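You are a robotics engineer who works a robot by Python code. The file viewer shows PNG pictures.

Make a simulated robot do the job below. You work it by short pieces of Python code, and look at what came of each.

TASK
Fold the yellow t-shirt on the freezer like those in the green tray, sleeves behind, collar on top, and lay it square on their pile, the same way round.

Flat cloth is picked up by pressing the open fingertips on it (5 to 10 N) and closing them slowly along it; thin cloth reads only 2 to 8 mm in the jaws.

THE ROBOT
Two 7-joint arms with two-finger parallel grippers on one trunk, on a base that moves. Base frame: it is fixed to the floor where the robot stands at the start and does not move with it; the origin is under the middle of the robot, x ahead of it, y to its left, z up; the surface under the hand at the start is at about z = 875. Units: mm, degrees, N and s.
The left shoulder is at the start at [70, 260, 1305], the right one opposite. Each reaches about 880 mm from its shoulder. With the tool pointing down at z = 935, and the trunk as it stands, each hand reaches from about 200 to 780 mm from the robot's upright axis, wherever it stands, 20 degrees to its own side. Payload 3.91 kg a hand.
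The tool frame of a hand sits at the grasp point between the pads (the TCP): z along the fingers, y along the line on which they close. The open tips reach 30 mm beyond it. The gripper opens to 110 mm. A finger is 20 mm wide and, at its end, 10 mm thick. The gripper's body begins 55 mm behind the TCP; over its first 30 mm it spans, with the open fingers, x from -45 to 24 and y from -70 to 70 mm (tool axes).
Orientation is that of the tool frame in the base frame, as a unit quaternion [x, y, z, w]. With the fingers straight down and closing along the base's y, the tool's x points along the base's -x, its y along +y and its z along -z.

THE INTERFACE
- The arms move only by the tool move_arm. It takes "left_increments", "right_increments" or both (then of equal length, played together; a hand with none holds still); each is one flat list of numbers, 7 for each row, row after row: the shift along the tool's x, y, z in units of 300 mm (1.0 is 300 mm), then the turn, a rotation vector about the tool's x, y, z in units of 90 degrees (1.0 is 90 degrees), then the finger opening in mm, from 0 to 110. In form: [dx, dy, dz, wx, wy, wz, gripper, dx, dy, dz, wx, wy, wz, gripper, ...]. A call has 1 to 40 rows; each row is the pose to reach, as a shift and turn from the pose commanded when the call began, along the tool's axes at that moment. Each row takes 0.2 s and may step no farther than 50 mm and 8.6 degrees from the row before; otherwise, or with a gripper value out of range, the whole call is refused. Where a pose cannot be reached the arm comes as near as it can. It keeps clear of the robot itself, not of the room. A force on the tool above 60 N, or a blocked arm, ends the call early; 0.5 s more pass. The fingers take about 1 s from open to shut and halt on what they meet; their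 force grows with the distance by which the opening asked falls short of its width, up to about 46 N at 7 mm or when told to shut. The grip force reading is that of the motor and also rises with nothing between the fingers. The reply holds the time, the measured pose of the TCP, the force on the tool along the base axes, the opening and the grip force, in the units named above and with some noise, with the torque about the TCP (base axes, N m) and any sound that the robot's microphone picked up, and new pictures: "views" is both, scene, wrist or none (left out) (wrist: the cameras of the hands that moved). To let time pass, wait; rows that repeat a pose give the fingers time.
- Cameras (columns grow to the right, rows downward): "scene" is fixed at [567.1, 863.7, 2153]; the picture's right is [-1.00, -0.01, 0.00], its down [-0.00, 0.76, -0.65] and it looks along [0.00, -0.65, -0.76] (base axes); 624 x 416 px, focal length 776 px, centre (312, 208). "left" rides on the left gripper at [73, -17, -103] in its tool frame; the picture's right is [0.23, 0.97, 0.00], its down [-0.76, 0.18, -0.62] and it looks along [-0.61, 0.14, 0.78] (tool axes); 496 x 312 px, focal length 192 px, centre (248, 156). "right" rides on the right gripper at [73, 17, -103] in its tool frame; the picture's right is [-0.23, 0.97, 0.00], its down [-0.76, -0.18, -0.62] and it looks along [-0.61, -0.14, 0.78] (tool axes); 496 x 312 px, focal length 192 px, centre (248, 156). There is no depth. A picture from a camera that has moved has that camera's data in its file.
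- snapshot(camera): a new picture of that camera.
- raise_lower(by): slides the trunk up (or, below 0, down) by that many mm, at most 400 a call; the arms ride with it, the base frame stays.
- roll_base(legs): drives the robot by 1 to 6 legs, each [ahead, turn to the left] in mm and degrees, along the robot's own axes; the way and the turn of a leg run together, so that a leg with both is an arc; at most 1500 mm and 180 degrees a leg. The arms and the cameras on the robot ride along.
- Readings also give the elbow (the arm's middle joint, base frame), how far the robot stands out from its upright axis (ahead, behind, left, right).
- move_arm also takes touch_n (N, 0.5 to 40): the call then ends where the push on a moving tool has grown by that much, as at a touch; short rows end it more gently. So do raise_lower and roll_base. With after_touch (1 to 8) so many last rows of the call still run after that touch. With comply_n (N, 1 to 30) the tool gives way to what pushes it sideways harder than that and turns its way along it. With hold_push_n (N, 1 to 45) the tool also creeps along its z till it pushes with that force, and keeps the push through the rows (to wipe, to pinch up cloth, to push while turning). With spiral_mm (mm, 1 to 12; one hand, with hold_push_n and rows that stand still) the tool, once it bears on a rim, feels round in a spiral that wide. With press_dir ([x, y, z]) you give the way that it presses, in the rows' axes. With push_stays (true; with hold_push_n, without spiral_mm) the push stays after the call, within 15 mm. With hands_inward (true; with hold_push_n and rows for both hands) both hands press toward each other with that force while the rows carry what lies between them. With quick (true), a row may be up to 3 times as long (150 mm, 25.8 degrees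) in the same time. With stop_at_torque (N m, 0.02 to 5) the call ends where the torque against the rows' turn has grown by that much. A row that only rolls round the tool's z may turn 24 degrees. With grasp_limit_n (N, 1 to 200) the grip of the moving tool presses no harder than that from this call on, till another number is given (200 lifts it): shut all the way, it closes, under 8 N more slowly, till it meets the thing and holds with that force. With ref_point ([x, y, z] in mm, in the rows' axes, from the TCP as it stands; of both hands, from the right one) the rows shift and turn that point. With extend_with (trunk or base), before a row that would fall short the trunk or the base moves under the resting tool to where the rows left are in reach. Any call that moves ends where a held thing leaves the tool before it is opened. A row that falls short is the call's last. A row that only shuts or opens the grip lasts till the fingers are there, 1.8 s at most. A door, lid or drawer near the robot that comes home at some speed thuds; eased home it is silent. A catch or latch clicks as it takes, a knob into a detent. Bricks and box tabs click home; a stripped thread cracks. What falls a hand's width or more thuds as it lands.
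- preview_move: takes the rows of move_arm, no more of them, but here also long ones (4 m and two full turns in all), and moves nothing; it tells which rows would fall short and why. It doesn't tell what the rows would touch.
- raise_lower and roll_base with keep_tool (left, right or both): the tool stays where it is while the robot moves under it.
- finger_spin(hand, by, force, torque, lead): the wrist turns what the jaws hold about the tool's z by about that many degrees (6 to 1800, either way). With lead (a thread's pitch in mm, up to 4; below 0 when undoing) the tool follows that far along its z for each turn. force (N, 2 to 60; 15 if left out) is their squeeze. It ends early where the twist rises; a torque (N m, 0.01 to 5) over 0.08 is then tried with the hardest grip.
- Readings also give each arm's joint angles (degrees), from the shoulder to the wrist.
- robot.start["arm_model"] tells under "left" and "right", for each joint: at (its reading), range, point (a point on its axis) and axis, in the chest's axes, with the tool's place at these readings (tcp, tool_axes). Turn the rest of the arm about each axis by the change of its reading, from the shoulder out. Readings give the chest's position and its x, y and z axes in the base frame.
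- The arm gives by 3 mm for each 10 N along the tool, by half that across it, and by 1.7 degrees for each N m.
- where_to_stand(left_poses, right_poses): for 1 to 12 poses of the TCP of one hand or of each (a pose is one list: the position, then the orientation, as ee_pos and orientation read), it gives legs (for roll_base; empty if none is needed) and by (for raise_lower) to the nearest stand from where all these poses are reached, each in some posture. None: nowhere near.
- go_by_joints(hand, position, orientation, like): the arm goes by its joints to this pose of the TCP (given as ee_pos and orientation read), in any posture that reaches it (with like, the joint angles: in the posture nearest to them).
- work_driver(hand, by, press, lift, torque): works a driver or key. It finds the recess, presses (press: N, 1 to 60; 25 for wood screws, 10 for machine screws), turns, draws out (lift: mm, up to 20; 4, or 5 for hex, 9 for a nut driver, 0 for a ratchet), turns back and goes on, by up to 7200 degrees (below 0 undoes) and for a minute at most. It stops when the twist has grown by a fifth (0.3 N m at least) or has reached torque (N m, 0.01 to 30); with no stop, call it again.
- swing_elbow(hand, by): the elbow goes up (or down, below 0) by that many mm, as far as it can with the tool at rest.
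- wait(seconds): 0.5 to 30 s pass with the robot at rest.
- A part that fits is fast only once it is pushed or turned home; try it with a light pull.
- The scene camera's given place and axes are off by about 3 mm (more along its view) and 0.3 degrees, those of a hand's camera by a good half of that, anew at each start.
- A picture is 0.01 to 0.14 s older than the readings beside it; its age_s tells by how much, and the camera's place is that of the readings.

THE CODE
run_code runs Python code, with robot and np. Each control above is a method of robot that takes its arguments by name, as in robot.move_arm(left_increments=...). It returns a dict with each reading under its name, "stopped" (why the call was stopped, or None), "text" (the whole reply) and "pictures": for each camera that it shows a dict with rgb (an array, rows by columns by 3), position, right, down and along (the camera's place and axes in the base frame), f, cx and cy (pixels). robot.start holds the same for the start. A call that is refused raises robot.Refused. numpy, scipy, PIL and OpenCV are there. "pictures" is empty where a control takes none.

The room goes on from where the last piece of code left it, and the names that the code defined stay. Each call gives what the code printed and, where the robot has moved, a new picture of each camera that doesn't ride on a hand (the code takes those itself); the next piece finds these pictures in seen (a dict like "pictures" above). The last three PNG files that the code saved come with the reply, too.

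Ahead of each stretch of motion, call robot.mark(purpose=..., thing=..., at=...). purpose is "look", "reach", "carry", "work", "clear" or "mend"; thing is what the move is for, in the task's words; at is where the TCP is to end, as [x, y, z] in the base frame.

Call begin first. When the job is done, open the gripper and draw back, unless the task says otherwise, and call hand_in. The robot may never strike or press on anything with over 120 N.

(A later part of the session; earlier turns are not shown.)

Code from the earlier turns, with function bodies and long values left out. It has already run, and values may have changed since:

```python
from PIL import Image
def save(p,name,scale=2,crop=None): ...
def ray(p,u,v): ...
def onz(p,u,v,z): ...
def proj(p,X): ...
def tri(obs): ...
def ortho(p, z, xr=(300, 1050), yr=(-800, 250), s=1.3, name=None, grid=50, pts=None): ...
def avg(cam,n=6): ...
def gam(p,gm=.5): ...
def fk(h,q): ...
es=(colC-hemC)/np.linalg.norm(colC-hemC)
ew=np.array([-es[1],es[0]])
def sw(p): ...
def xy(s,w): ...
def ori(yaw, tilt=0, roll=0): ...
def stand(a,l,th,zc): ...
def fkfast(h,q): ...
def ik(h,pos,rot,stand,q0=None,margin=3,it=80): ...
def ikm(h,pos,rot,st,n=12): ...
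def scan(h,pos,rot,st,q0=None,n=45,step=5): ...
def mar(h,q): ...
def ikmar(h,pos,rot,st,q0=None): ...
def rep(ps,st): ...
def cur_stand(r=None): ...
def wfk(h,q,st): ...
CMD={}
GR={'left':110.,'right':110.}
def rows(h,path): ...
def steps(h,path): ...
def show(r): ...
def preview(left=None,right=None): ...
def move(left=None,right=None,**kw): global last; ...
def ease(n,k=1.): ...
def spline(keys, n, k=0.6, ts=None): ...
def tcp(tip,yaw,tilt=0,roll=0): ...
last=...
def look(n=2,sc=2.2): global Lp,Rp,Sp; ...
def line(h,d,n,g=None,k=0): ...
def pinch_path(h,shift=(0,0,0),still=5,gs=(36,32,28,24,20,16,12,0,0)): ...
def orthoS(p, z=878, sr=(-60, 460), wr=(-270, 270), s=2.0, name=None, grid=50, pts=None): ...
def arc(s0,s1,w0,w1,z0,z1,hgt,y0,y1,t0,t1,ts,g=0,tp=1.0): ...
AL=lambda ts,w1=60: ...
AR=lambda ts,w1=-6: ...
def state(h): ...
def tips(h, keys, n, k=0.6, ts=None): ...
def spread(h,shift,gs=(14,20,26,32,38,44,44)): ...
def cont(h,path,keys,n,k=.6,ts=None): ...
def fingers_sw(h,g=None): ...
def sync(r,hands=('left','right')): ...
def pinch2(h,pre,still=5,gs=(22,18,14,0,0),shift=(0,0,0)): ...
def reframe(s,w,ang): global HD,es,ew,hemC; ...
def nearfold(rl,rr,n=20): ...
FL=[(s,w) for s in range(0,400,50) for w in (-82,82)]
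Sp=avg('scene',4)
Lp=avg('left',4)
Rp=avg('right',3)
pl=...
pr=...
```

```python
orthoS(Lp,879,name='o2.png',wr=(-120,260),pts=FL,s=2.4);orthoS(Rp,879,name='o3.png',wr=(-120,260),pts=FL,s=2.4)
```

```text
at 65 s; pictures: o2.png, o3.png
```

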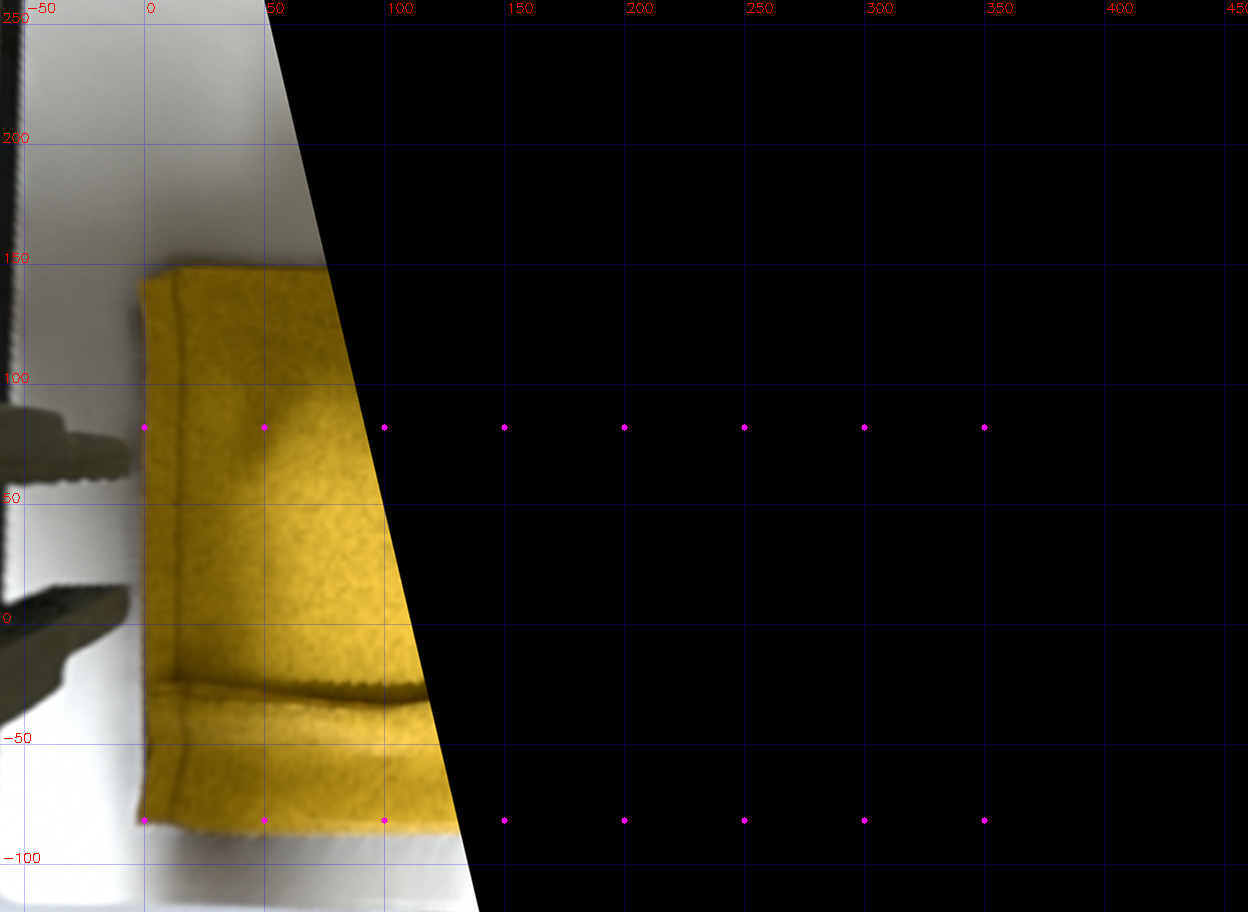

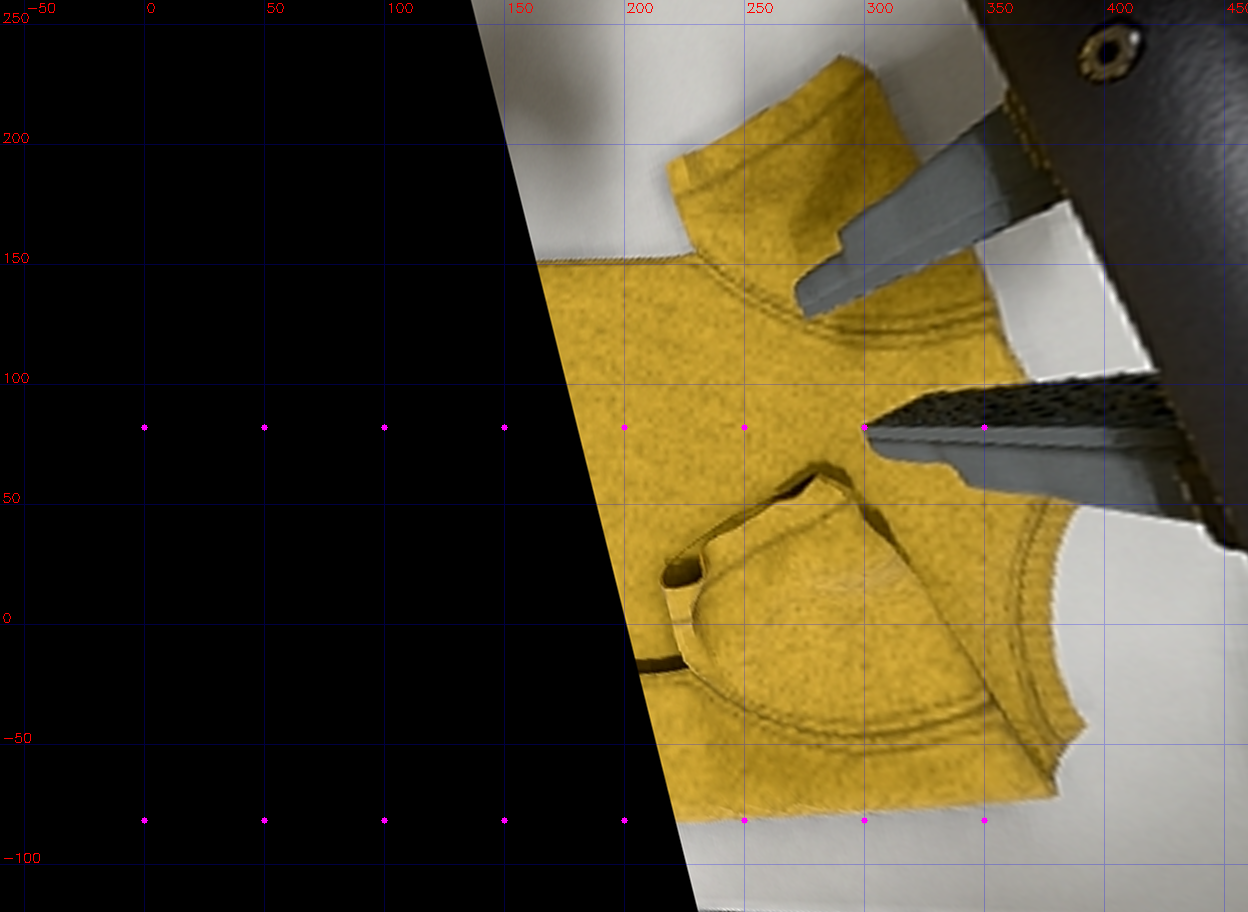

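```python
sync(last)
pl=tips('left',[[17,112,925,HD+90,0,0,26],[15,129,885,HD+90,0,0,26]],9)
pr=tips('right',[[272,180,925,HD+299,0,0,26],[277,202,885,HD+300,0,0,26]],9)
preview(pl,pr)
robot.mark(purpose='reach',thing='far hem corner and far sleeve of the yellow t-shirt',at=[float(v) for v in pl[-1][0]])
r=move(pl,pr);look()
a=orthoS(Lp,878,(-50,110),(50,210),4.5,pts=fingers_sw('left'),grid=20);b=orthoS(Rp,878,(190,350),(120,280),4.5,pts=fingers_sw('right'),grid=20)
Image.fromarray(np.hstack([a,b])).save('s.png')
```

```text
L steps (np.float64(18.8), np.float64(0.1))
R steps (np.float64(23.7), np.float64(0.5))
every row is in reach
t 67.4 stopped None
left [760.9, -28.4, 915.3] F [0.3, -0.2, 0.0] T [0.02, 0.05, 0.0] w 25.5 gf 0.1 q [  90.    2. -126.   63.  -58.   16. -127.] [607.0, 120.1, 1292.0]
right [768.0, -299.9, 914.8] F [-0.2, -0.5, -0.2] T [0.05, -0.03, 0.0] w 23.2 gf 0.1 q [  91.    9. -126.   65.  -57.   16. -137.] [596.0, -420.0, 1294.0]
   left joints allow a turn about the tool's z of: [60.0, -320.0]
   right joints allow a turn about the tool's z of: [330.0, -50.0]
at 67 s; pictures: scene, l.png, r.png, s.png
```

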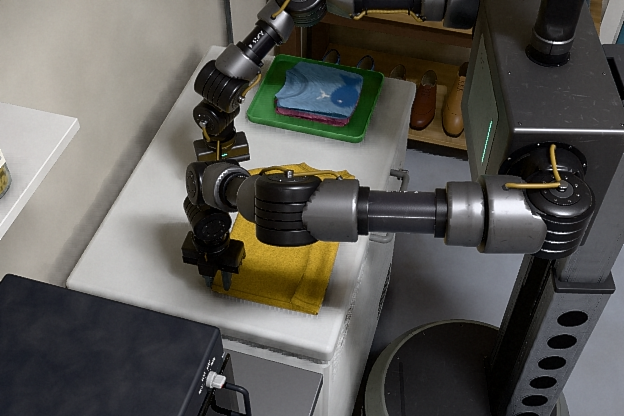

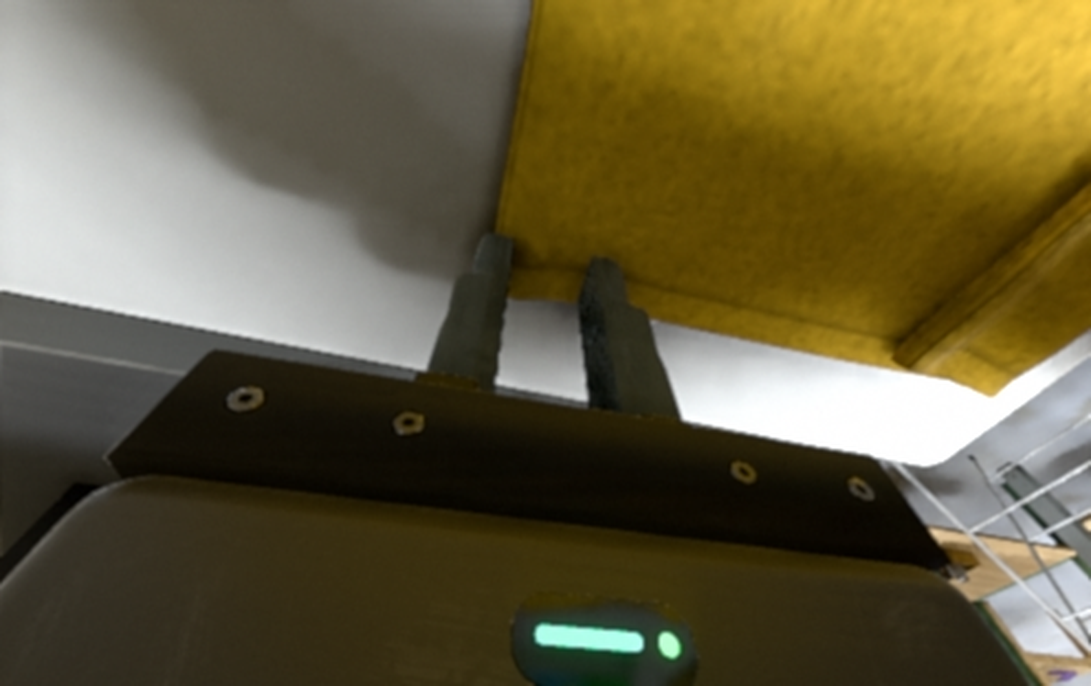

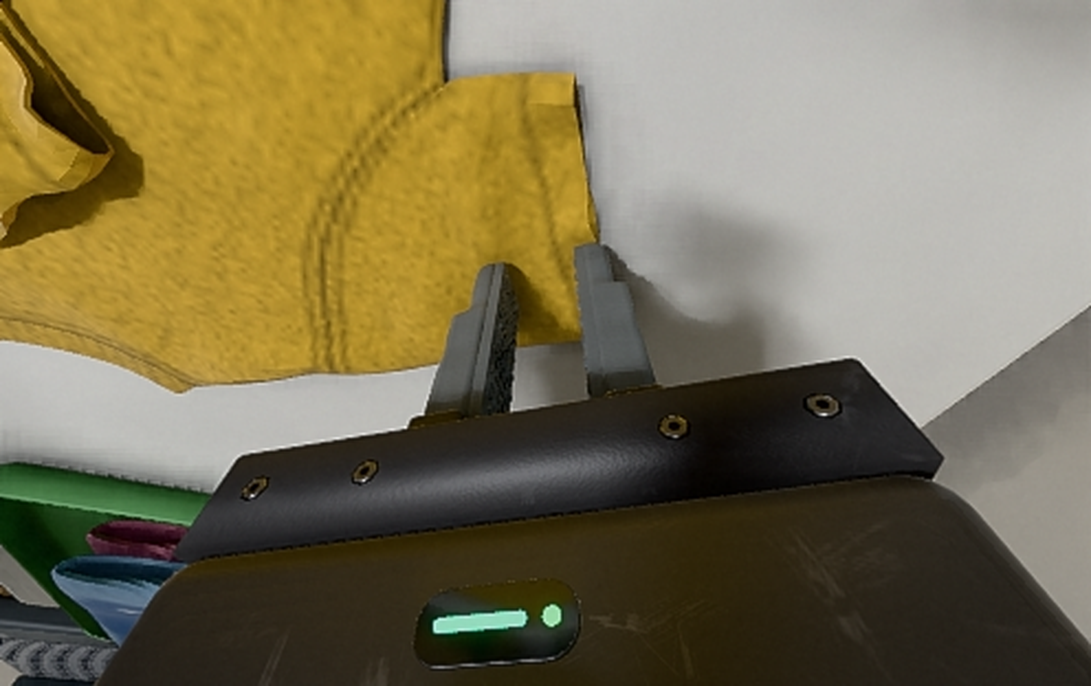

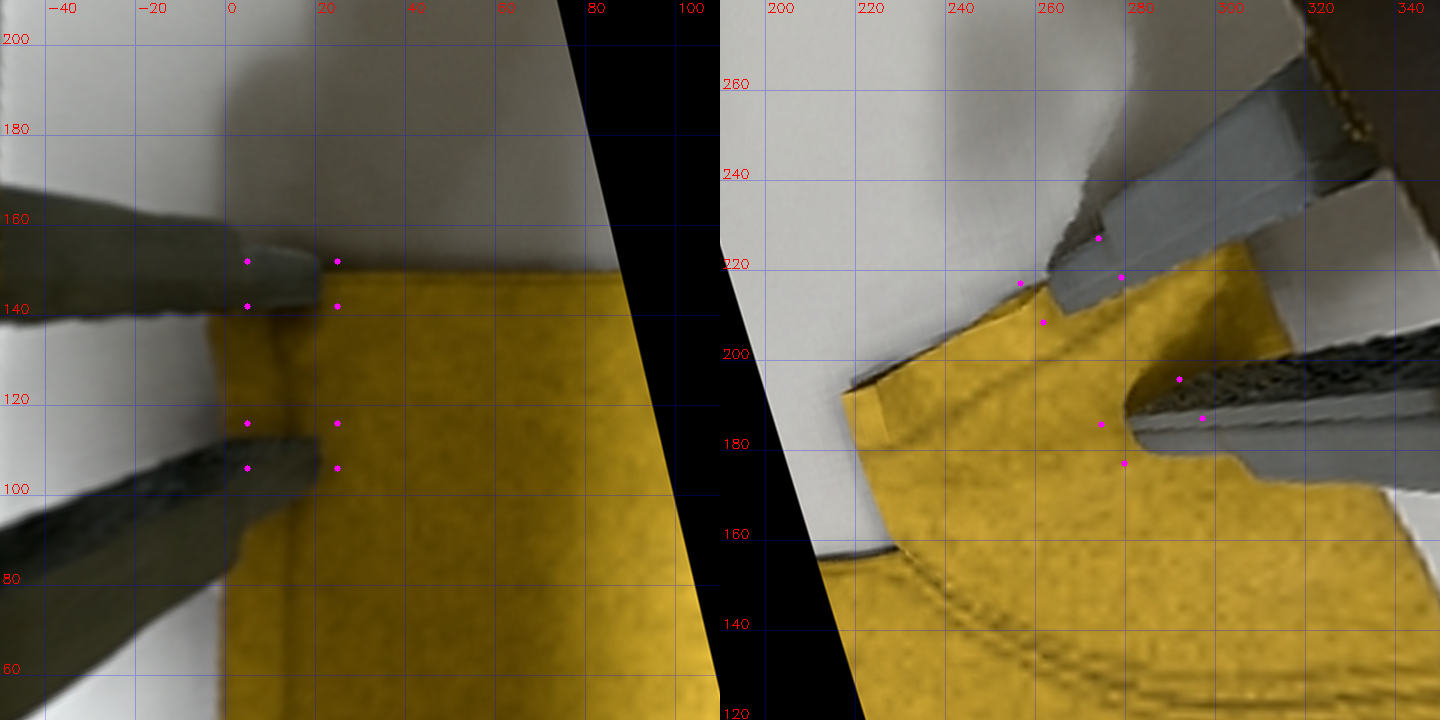

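```python
nin=0.5*es-0.86*ew
GR['right']=27.
robot.mark(purpose='work',thing='pinch the far side of the yellow t-shirt',at=[float(v) for v in CMD['left'][0]+[*(-9*ew),-7]])
r=move(pinch2('left',[0,0,-5],still=3,shift=[*(-9*ew),0]),pinch2('right',[*(2*nin),-5],still=3,shift=[*(9*nin),0]),hold_push_n=7.5)
look()
print(state('left').round(1),state('right').round(1))
orthoS(Sp,882,name='s.png',wr=(-160,260),pts=FL)
```

```text
t 69.7 stopped None
left [752.1, -26.4, 907.9] F [1.5, -0.2, 6.1] T [0.01, 0.04, 0.0] w 4.6 gf 5.8 q [  90.    2. -125.   65.  -57.   14. -126.] [607.0, 125.0, 1287.0]
right [758.0, -301.9, 907.5] F [0.8, 0.8, 8.3] T [0.03, -0.04, 0.01] w 3.2 gf 45.8 q [  90.   10. -126.   68.  -56.   13. -136.] [594.0, -430.0, 1291.0]
   left joints allow a turn about the tool's z of: [60.0, -320.0]
   right joints allow a turn about the tool's z of: [320.0, -50.0]
[ 15.6 119.9 876.1  76.1  -0.2  -0.1   0. ] [281.3 192.9 875.  285.8   0.1   0.2   0. ]
at 70 s; pictures: scene, l.png, r.png, s.png
```

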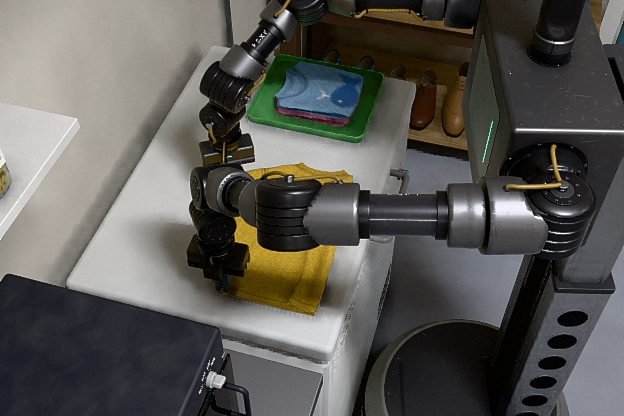

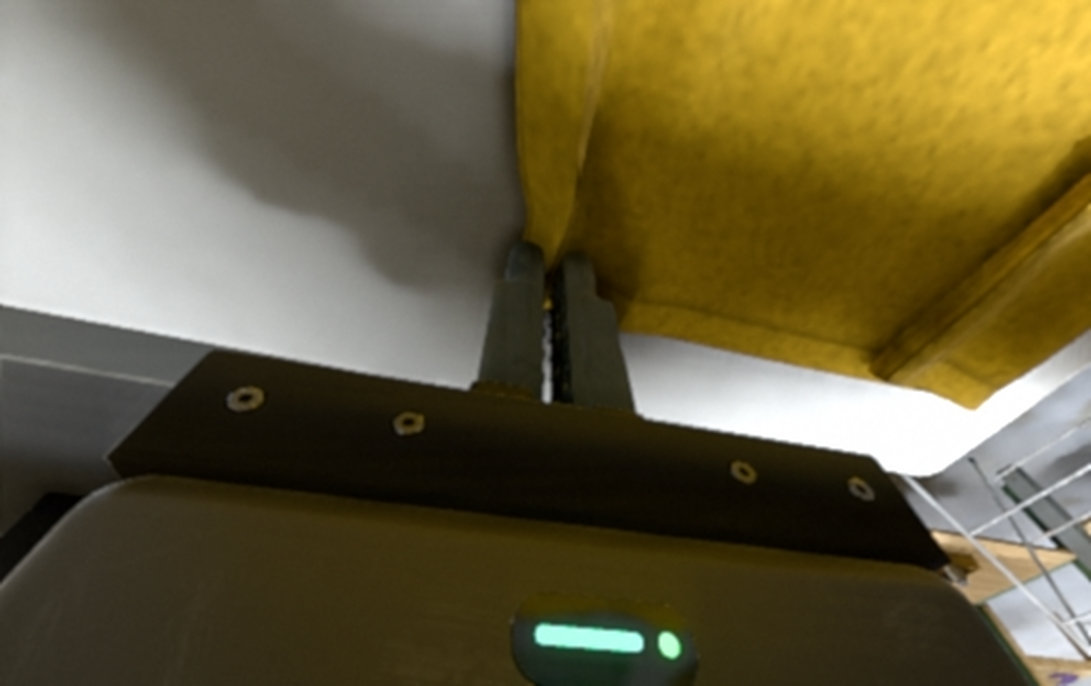

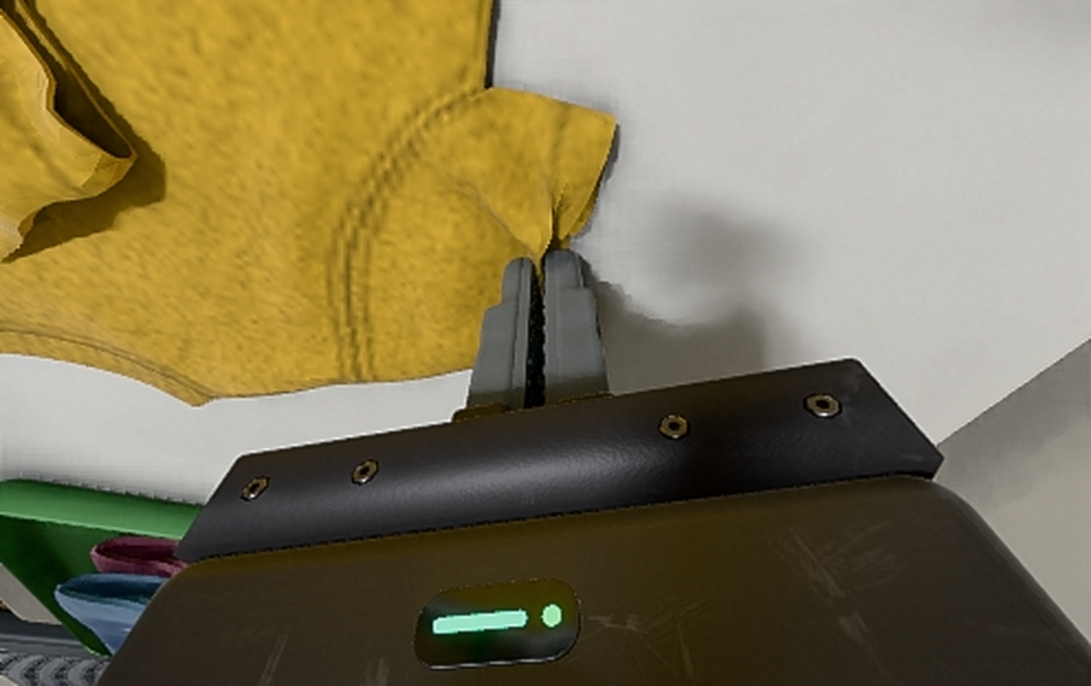

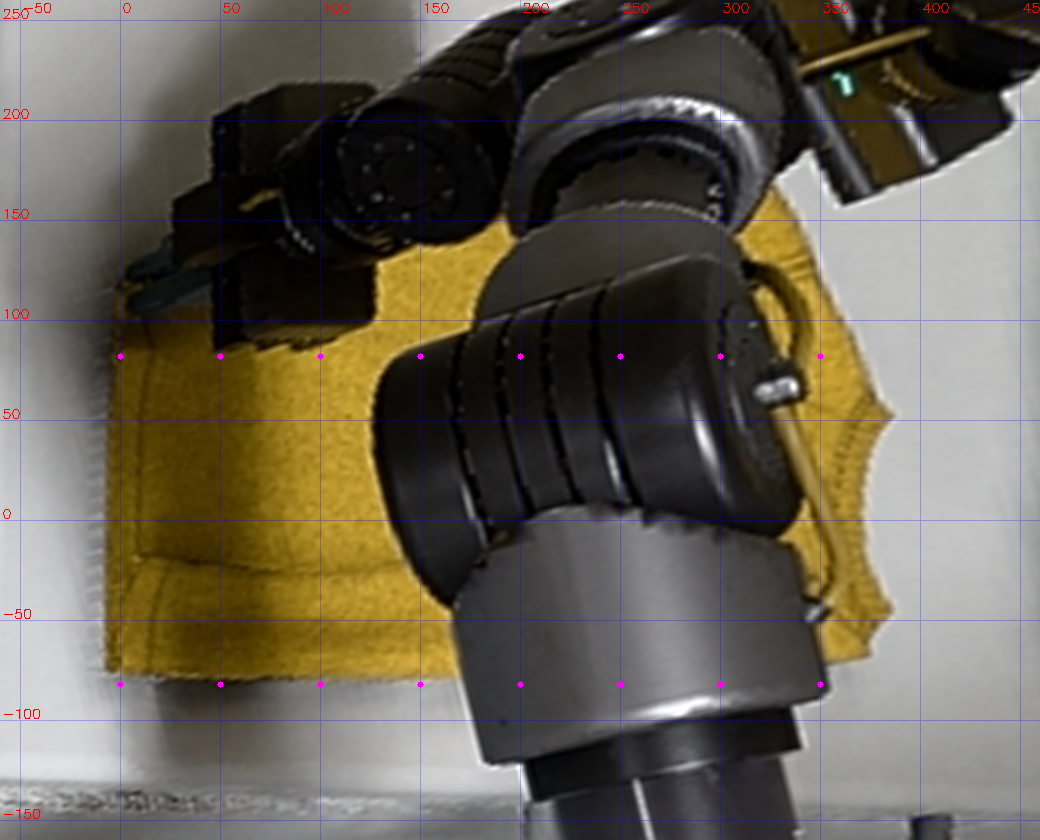

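```python
rl=rr=42
pl=tips('left',[[16,114,893,HD+90,0,-rl*.15,0],[16,97,905,HD+90,0,-rl*.45,0],[16,75,903,HD+90,0,-rl*.8,0],[16,62,894,HD+90,0,-rl,0]],22,.5)
pr=tips('right',[[283,170,925,HD+292,0,rr*.15,0],[285,112,955,HD+275,0,rr*.45,0],[287,52,942,HD+256,0,rr*.85,0],[288,18,909,HD+244,0,rr,0]],22,.5)
preview(pl,pr)
```

```text
L steps (np.float64(7.3), np.float64(3.7))
R steps (np.float64(18.0), np.float64(6.5))
every row is in reach
at 70 s; pictures: scene
```

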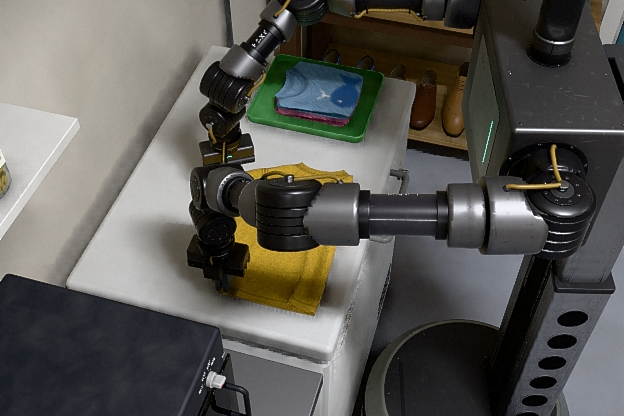

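```python
robot.mark(purpose='work',thing='fold the far side and sleeve of the yellow t-shirt over',at=[float(v) for v in pr[-1][0]])
r=move(pl,pr);look(3)
FL=[(s,w) for s in range(0,400,50) for w in (-76,90)]
a=orthoS(Sp,882,wr=(-130,170),pts=FL,s=2);b=orthoS(Rp,882,wr=(-130,170),pts=FL,s=2)
Image.fromarray(np.vstack([a,b])).save('s.png')
```

```text
t 74.7 stopped None
left [675.7, -7.1, 914.3] F [1.1, -0.6, -0.1] T [0.04, 0.13, 0.02] w 2.9 gf 46.3 q [  85.   20. -125.  114.  -41.  -59. -114.] [591.0, 239.0, 1256.0]
right [570.7, -253.7, 930.9] F [0.1, 0.4, 0.5] T [-0.01, 0.07, 0.01] w 2.9 gf 46.1 q [  95.  -24. -142.  117.  -82.  -20.    3.] [561.0, -216.0, 1310.0]
   left joints allow a turn about the tool's z of: [70.0, -360.0]
   right joints allow a turn about the tool's z of: [170.0, -170.0]
at 75 s; pictures: scene, l.png, r.png, s.png
```

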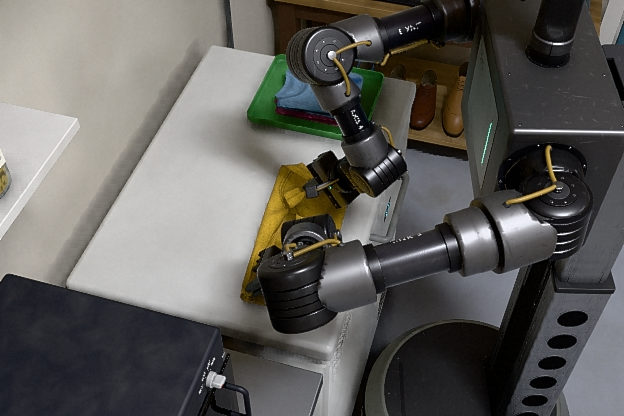

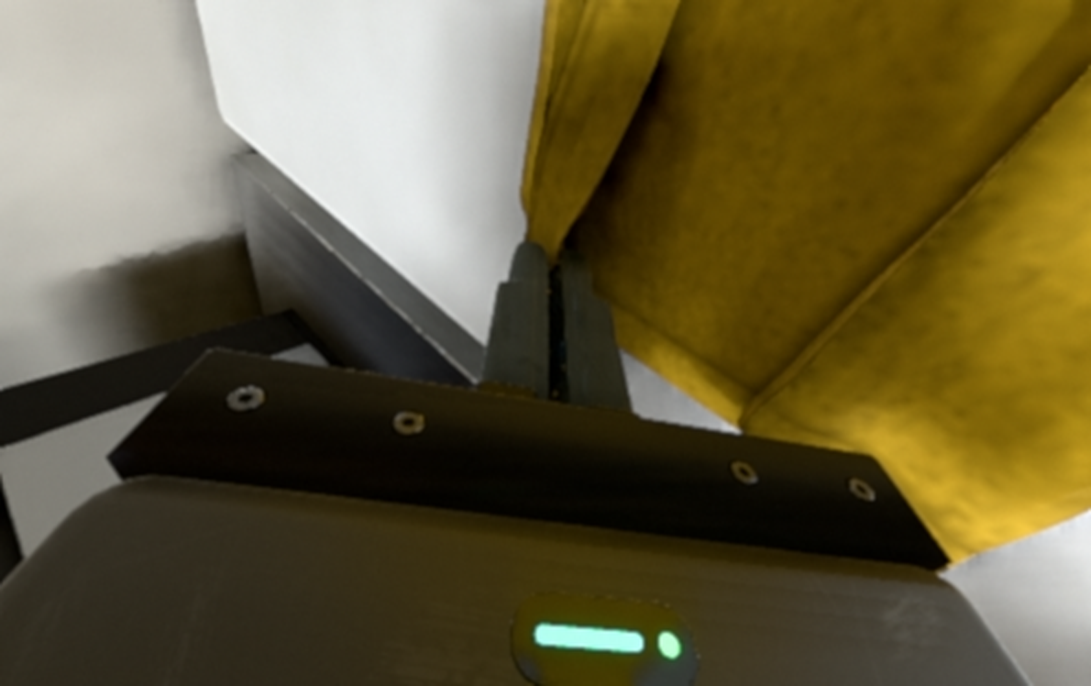

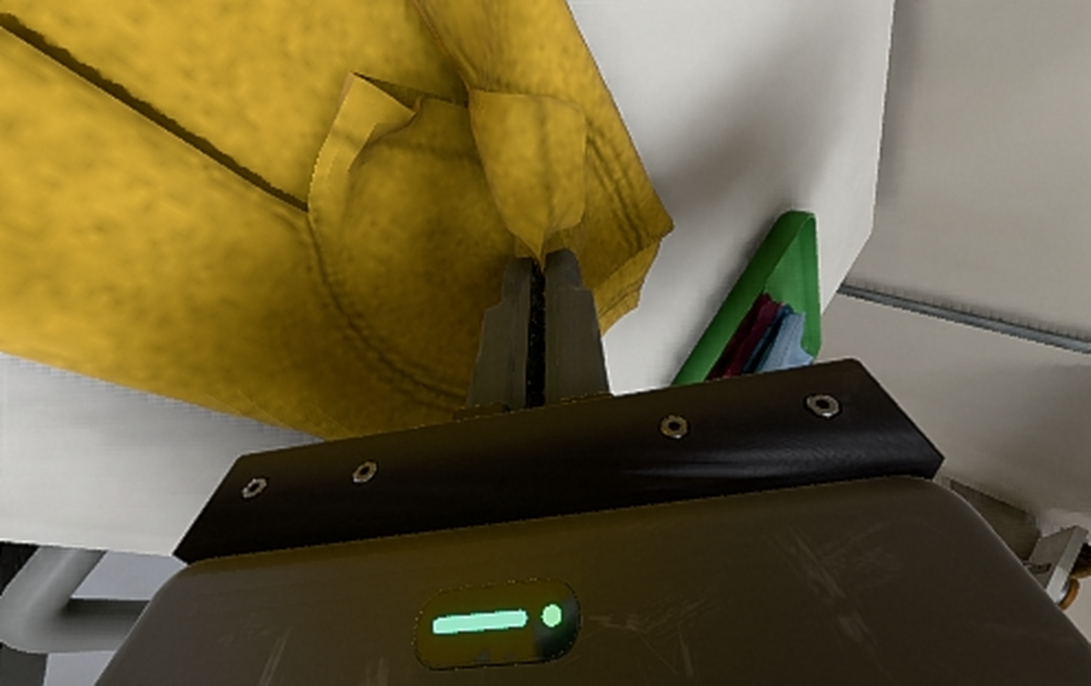

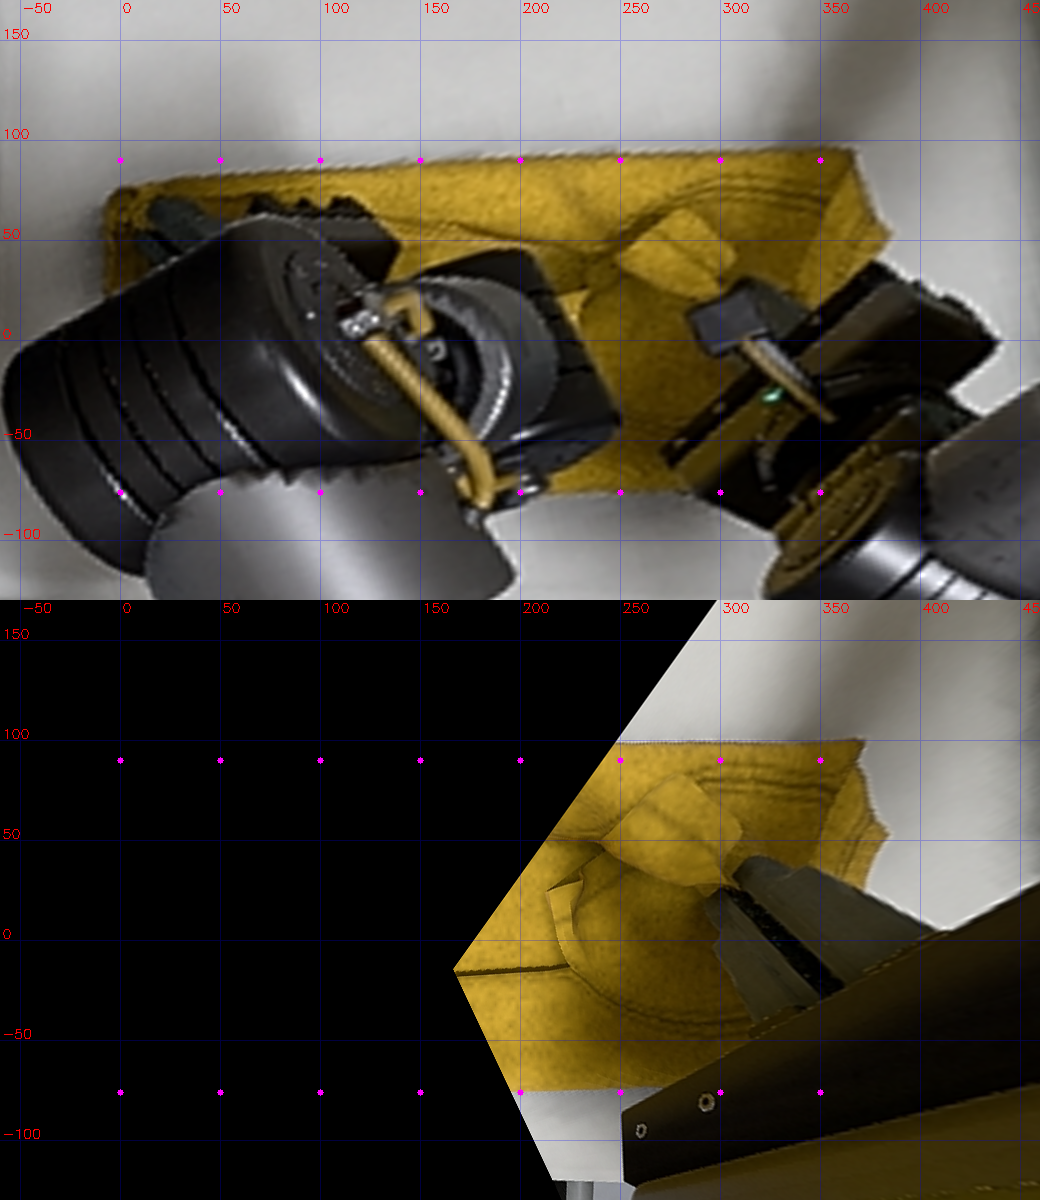

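```python
pl=tips('left',[[16,62,894,HD+90,0,-41,0],[17,57,897,HD+90,0,-39,26]],7,0,ts=[0,.43,1])
pr=tips('right',[[286,10,908,HD+246,0,38,0],[285,5,909,HD+247,0,34,26]],7,0,ts=[0,.43,1])
gs=(0,0,0,13,18,22,26)
pl=[(p,ro,g) for (p,ro,_),g in zip(pl,gs)];pr=[(p,ro,g) for (p,ro,_),g in zip(pr,gs)]
preview(pl,pr)
robot.mark(purpose='clear',thing='far side of the yellow t-shirt',at=[float(v) for v in pr[-1][0]])
r=move(pl,pr);look(3)
a=orthoS(Sp,890,wr=(-130,170),pts=FL,s=2);b=orthoS(Rp,890,wr=(-130,170),pts=FL,s=2)
Image.fromarray(np.vstack([a,b])).save('s.png')
```

```text
L steps (np.float64(2.2), np.float64(0.6))
R steps (np.float64(2.8), np.float64(1.6))
every row is in reach
t 76.4 stopped None
left [672.9, -7.5, 918.3] F [0.5, -0.2, -0.5] T [0.01, 0.02, 0.01] w 25.8 gf 0.1 q [  86.   19. -124.  114.  -46.  -55. -110.] [592.9, 235.0, 1263.0]
right [561.6, -250.6, 933.0] F [0.2, -0.1, 0.5] T [0.03, 0.05, 0.01] w 26.4 gf 0.0 q [  97.  -18. -138.  121.  -77.  -22.   -3.] [574.0, -248.0, 1327.0]
   left joints allow a turn about the tool's z of: [70.0, -360.0]
   right joints allow a turn about the tool's z of: [170.0, -170.0]
at 77 s; pictures: scene, l.png, r.png, s.png
```

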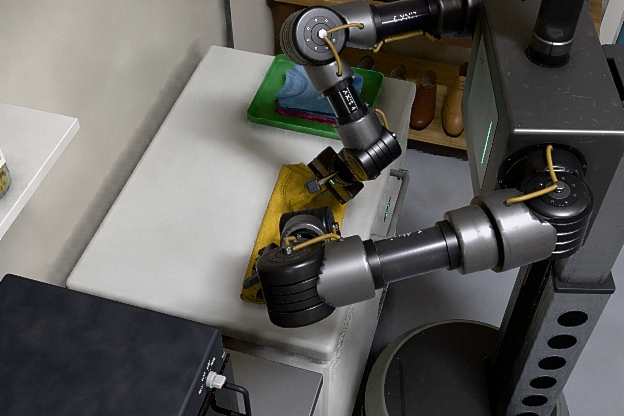

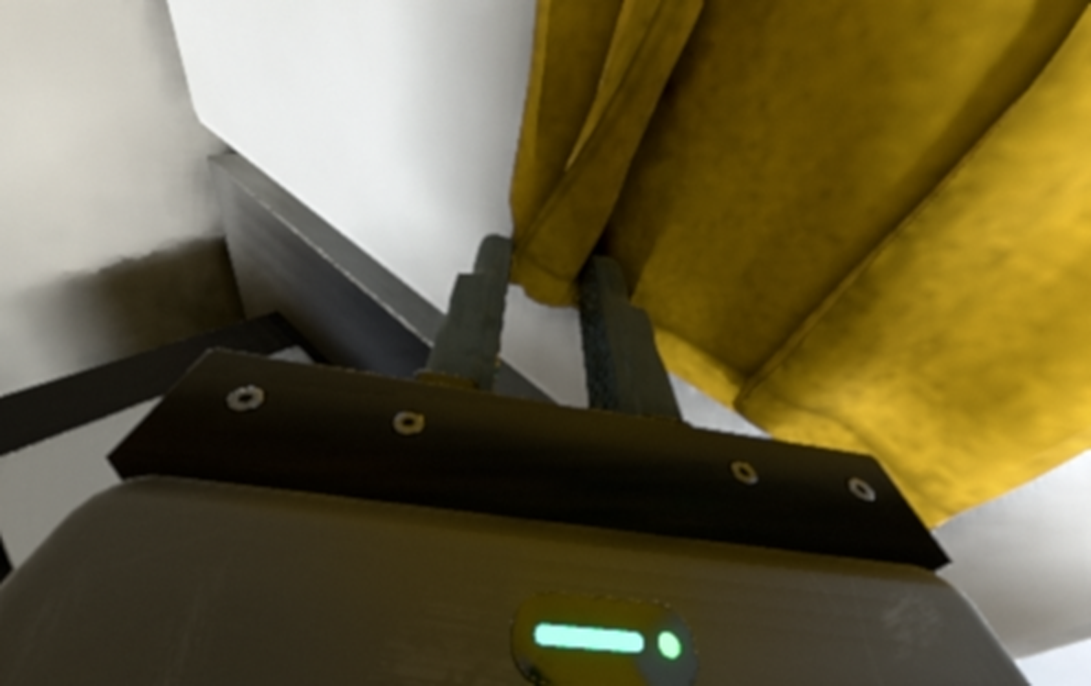

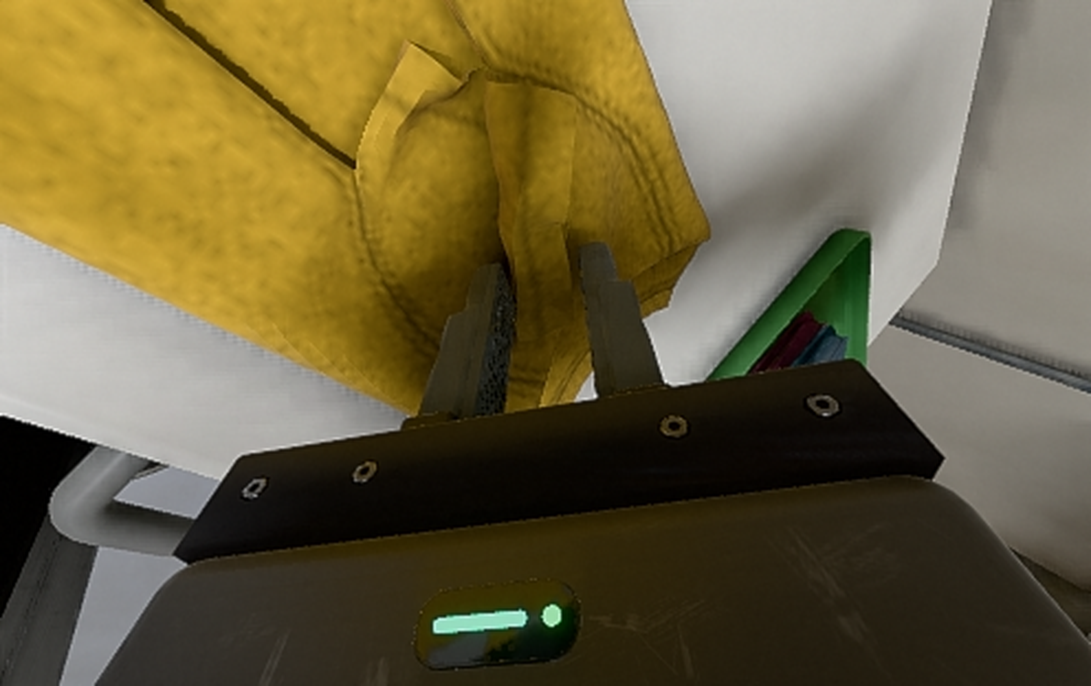

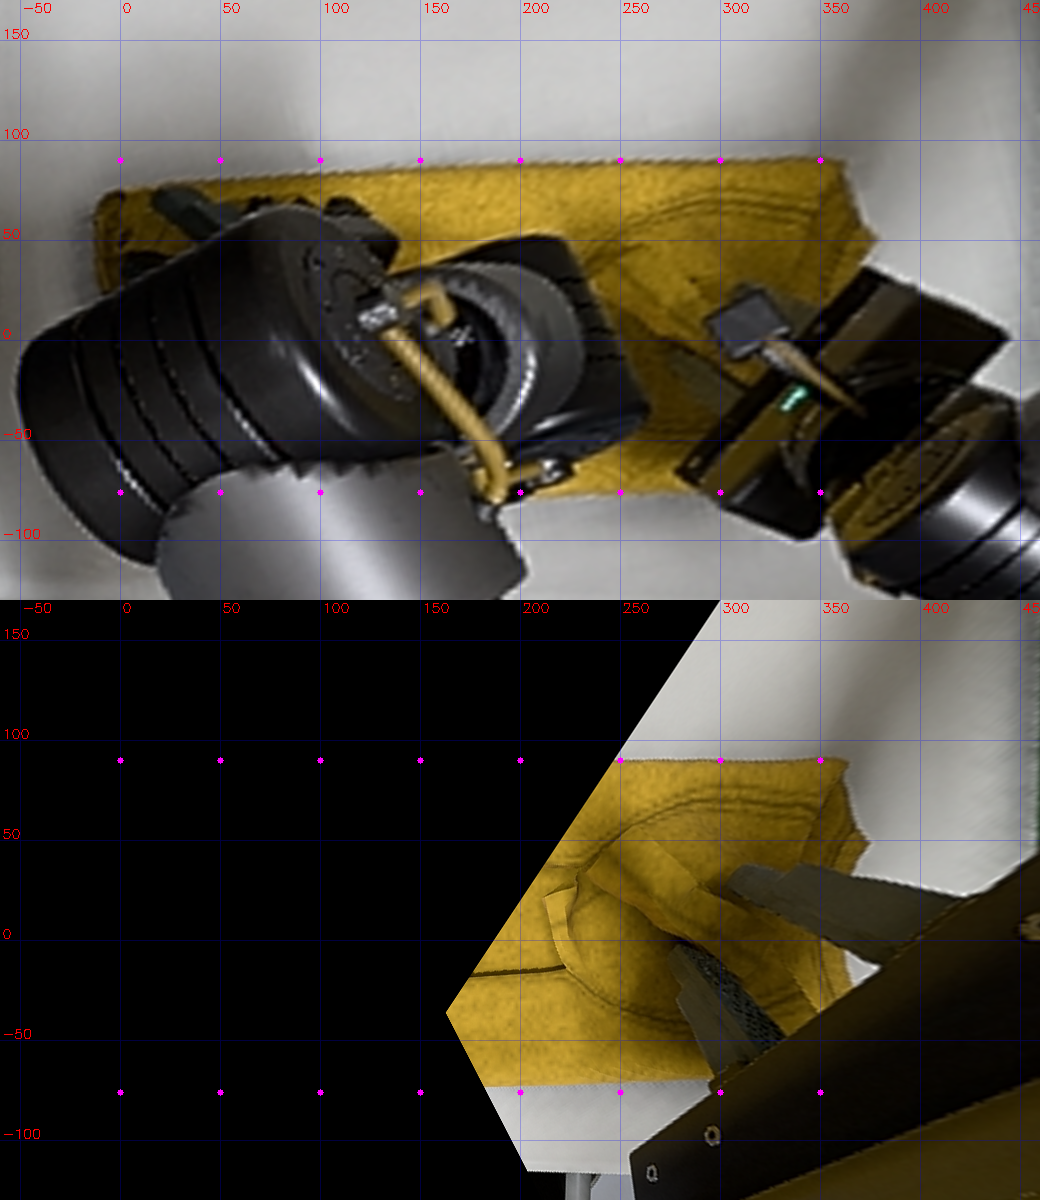

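```python
pl=tips('left',[[28,58,903,HD+90,0,-22,32],[36,56,894,HD+90,0,-2,32],[34,32,892,HD+90,0,6,28],[32,8,892,HD+90,0,8,22],[10,-30,965,HD+115,0,0,30]],26,.3,ts=[0,.18,.36,.53,.7,1])
pr=tips('right',[[278,10,908,HD+247,0,14,38],[272,12,900,HD+248,0,0,40],[262,-12,898,HD+248,0,-4,32],[251,-38,898,HD+248,0,-5,24],[215,10,985,HD+225,0,0,30]],26,.3,ts=[0,.18,.36,.53,.7,1])
preview(pl,pr)
robot.mark(purpose='work',thing='smooth the far flap and sleeve of the yellow t-shirt',at=[float(v) for v in pr[-1][0]])
r=move(pl,pr);look(3)
a=orthoS(Lp,885,wr=(-130,130),pts=FL,s=2);b=orthoS(Rp,885,wr=(-130,130),pts=FL,s=2);c=orthoS(Sp,885,wr=(-130,130),pts=FL,s=2)
Image.fromarray(np.vstack([a,b,c])).save('s.png')
```

```text
L steps (np.float64(12.6), np.float64(5.2))
R steps (np.float64(16.6), np.float64(3.7))
every row is in reach
t 82.6 stopped None
left [608.5, 15.3, 993.2] F [0.4, -0.2, -0.1] T [0.02, 0.05, 0.0] w 31.0 gf 0.0 q [  96.   20. -110.  114.  -72.   -1.  -75.] [594.0, 236.0, 1335.0]
right [596.6, -193.9, 1013.9] F [-0.5, -0.4, 0.1] T [0.04, -0.08, -0.01] w 30.4 gf 0.0 q [ 105.    7. -117.  111.  -61.    6.  -20.] [588.0, -402.0, 1389.0]
   left joints allow a turn about the tool's z of: [100.0, -250.0]
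   right joints allow a turn about the tool's z of: [190.0, -160.0]
at 83 s; pictures: scene, l.png, r.png, s.png
```

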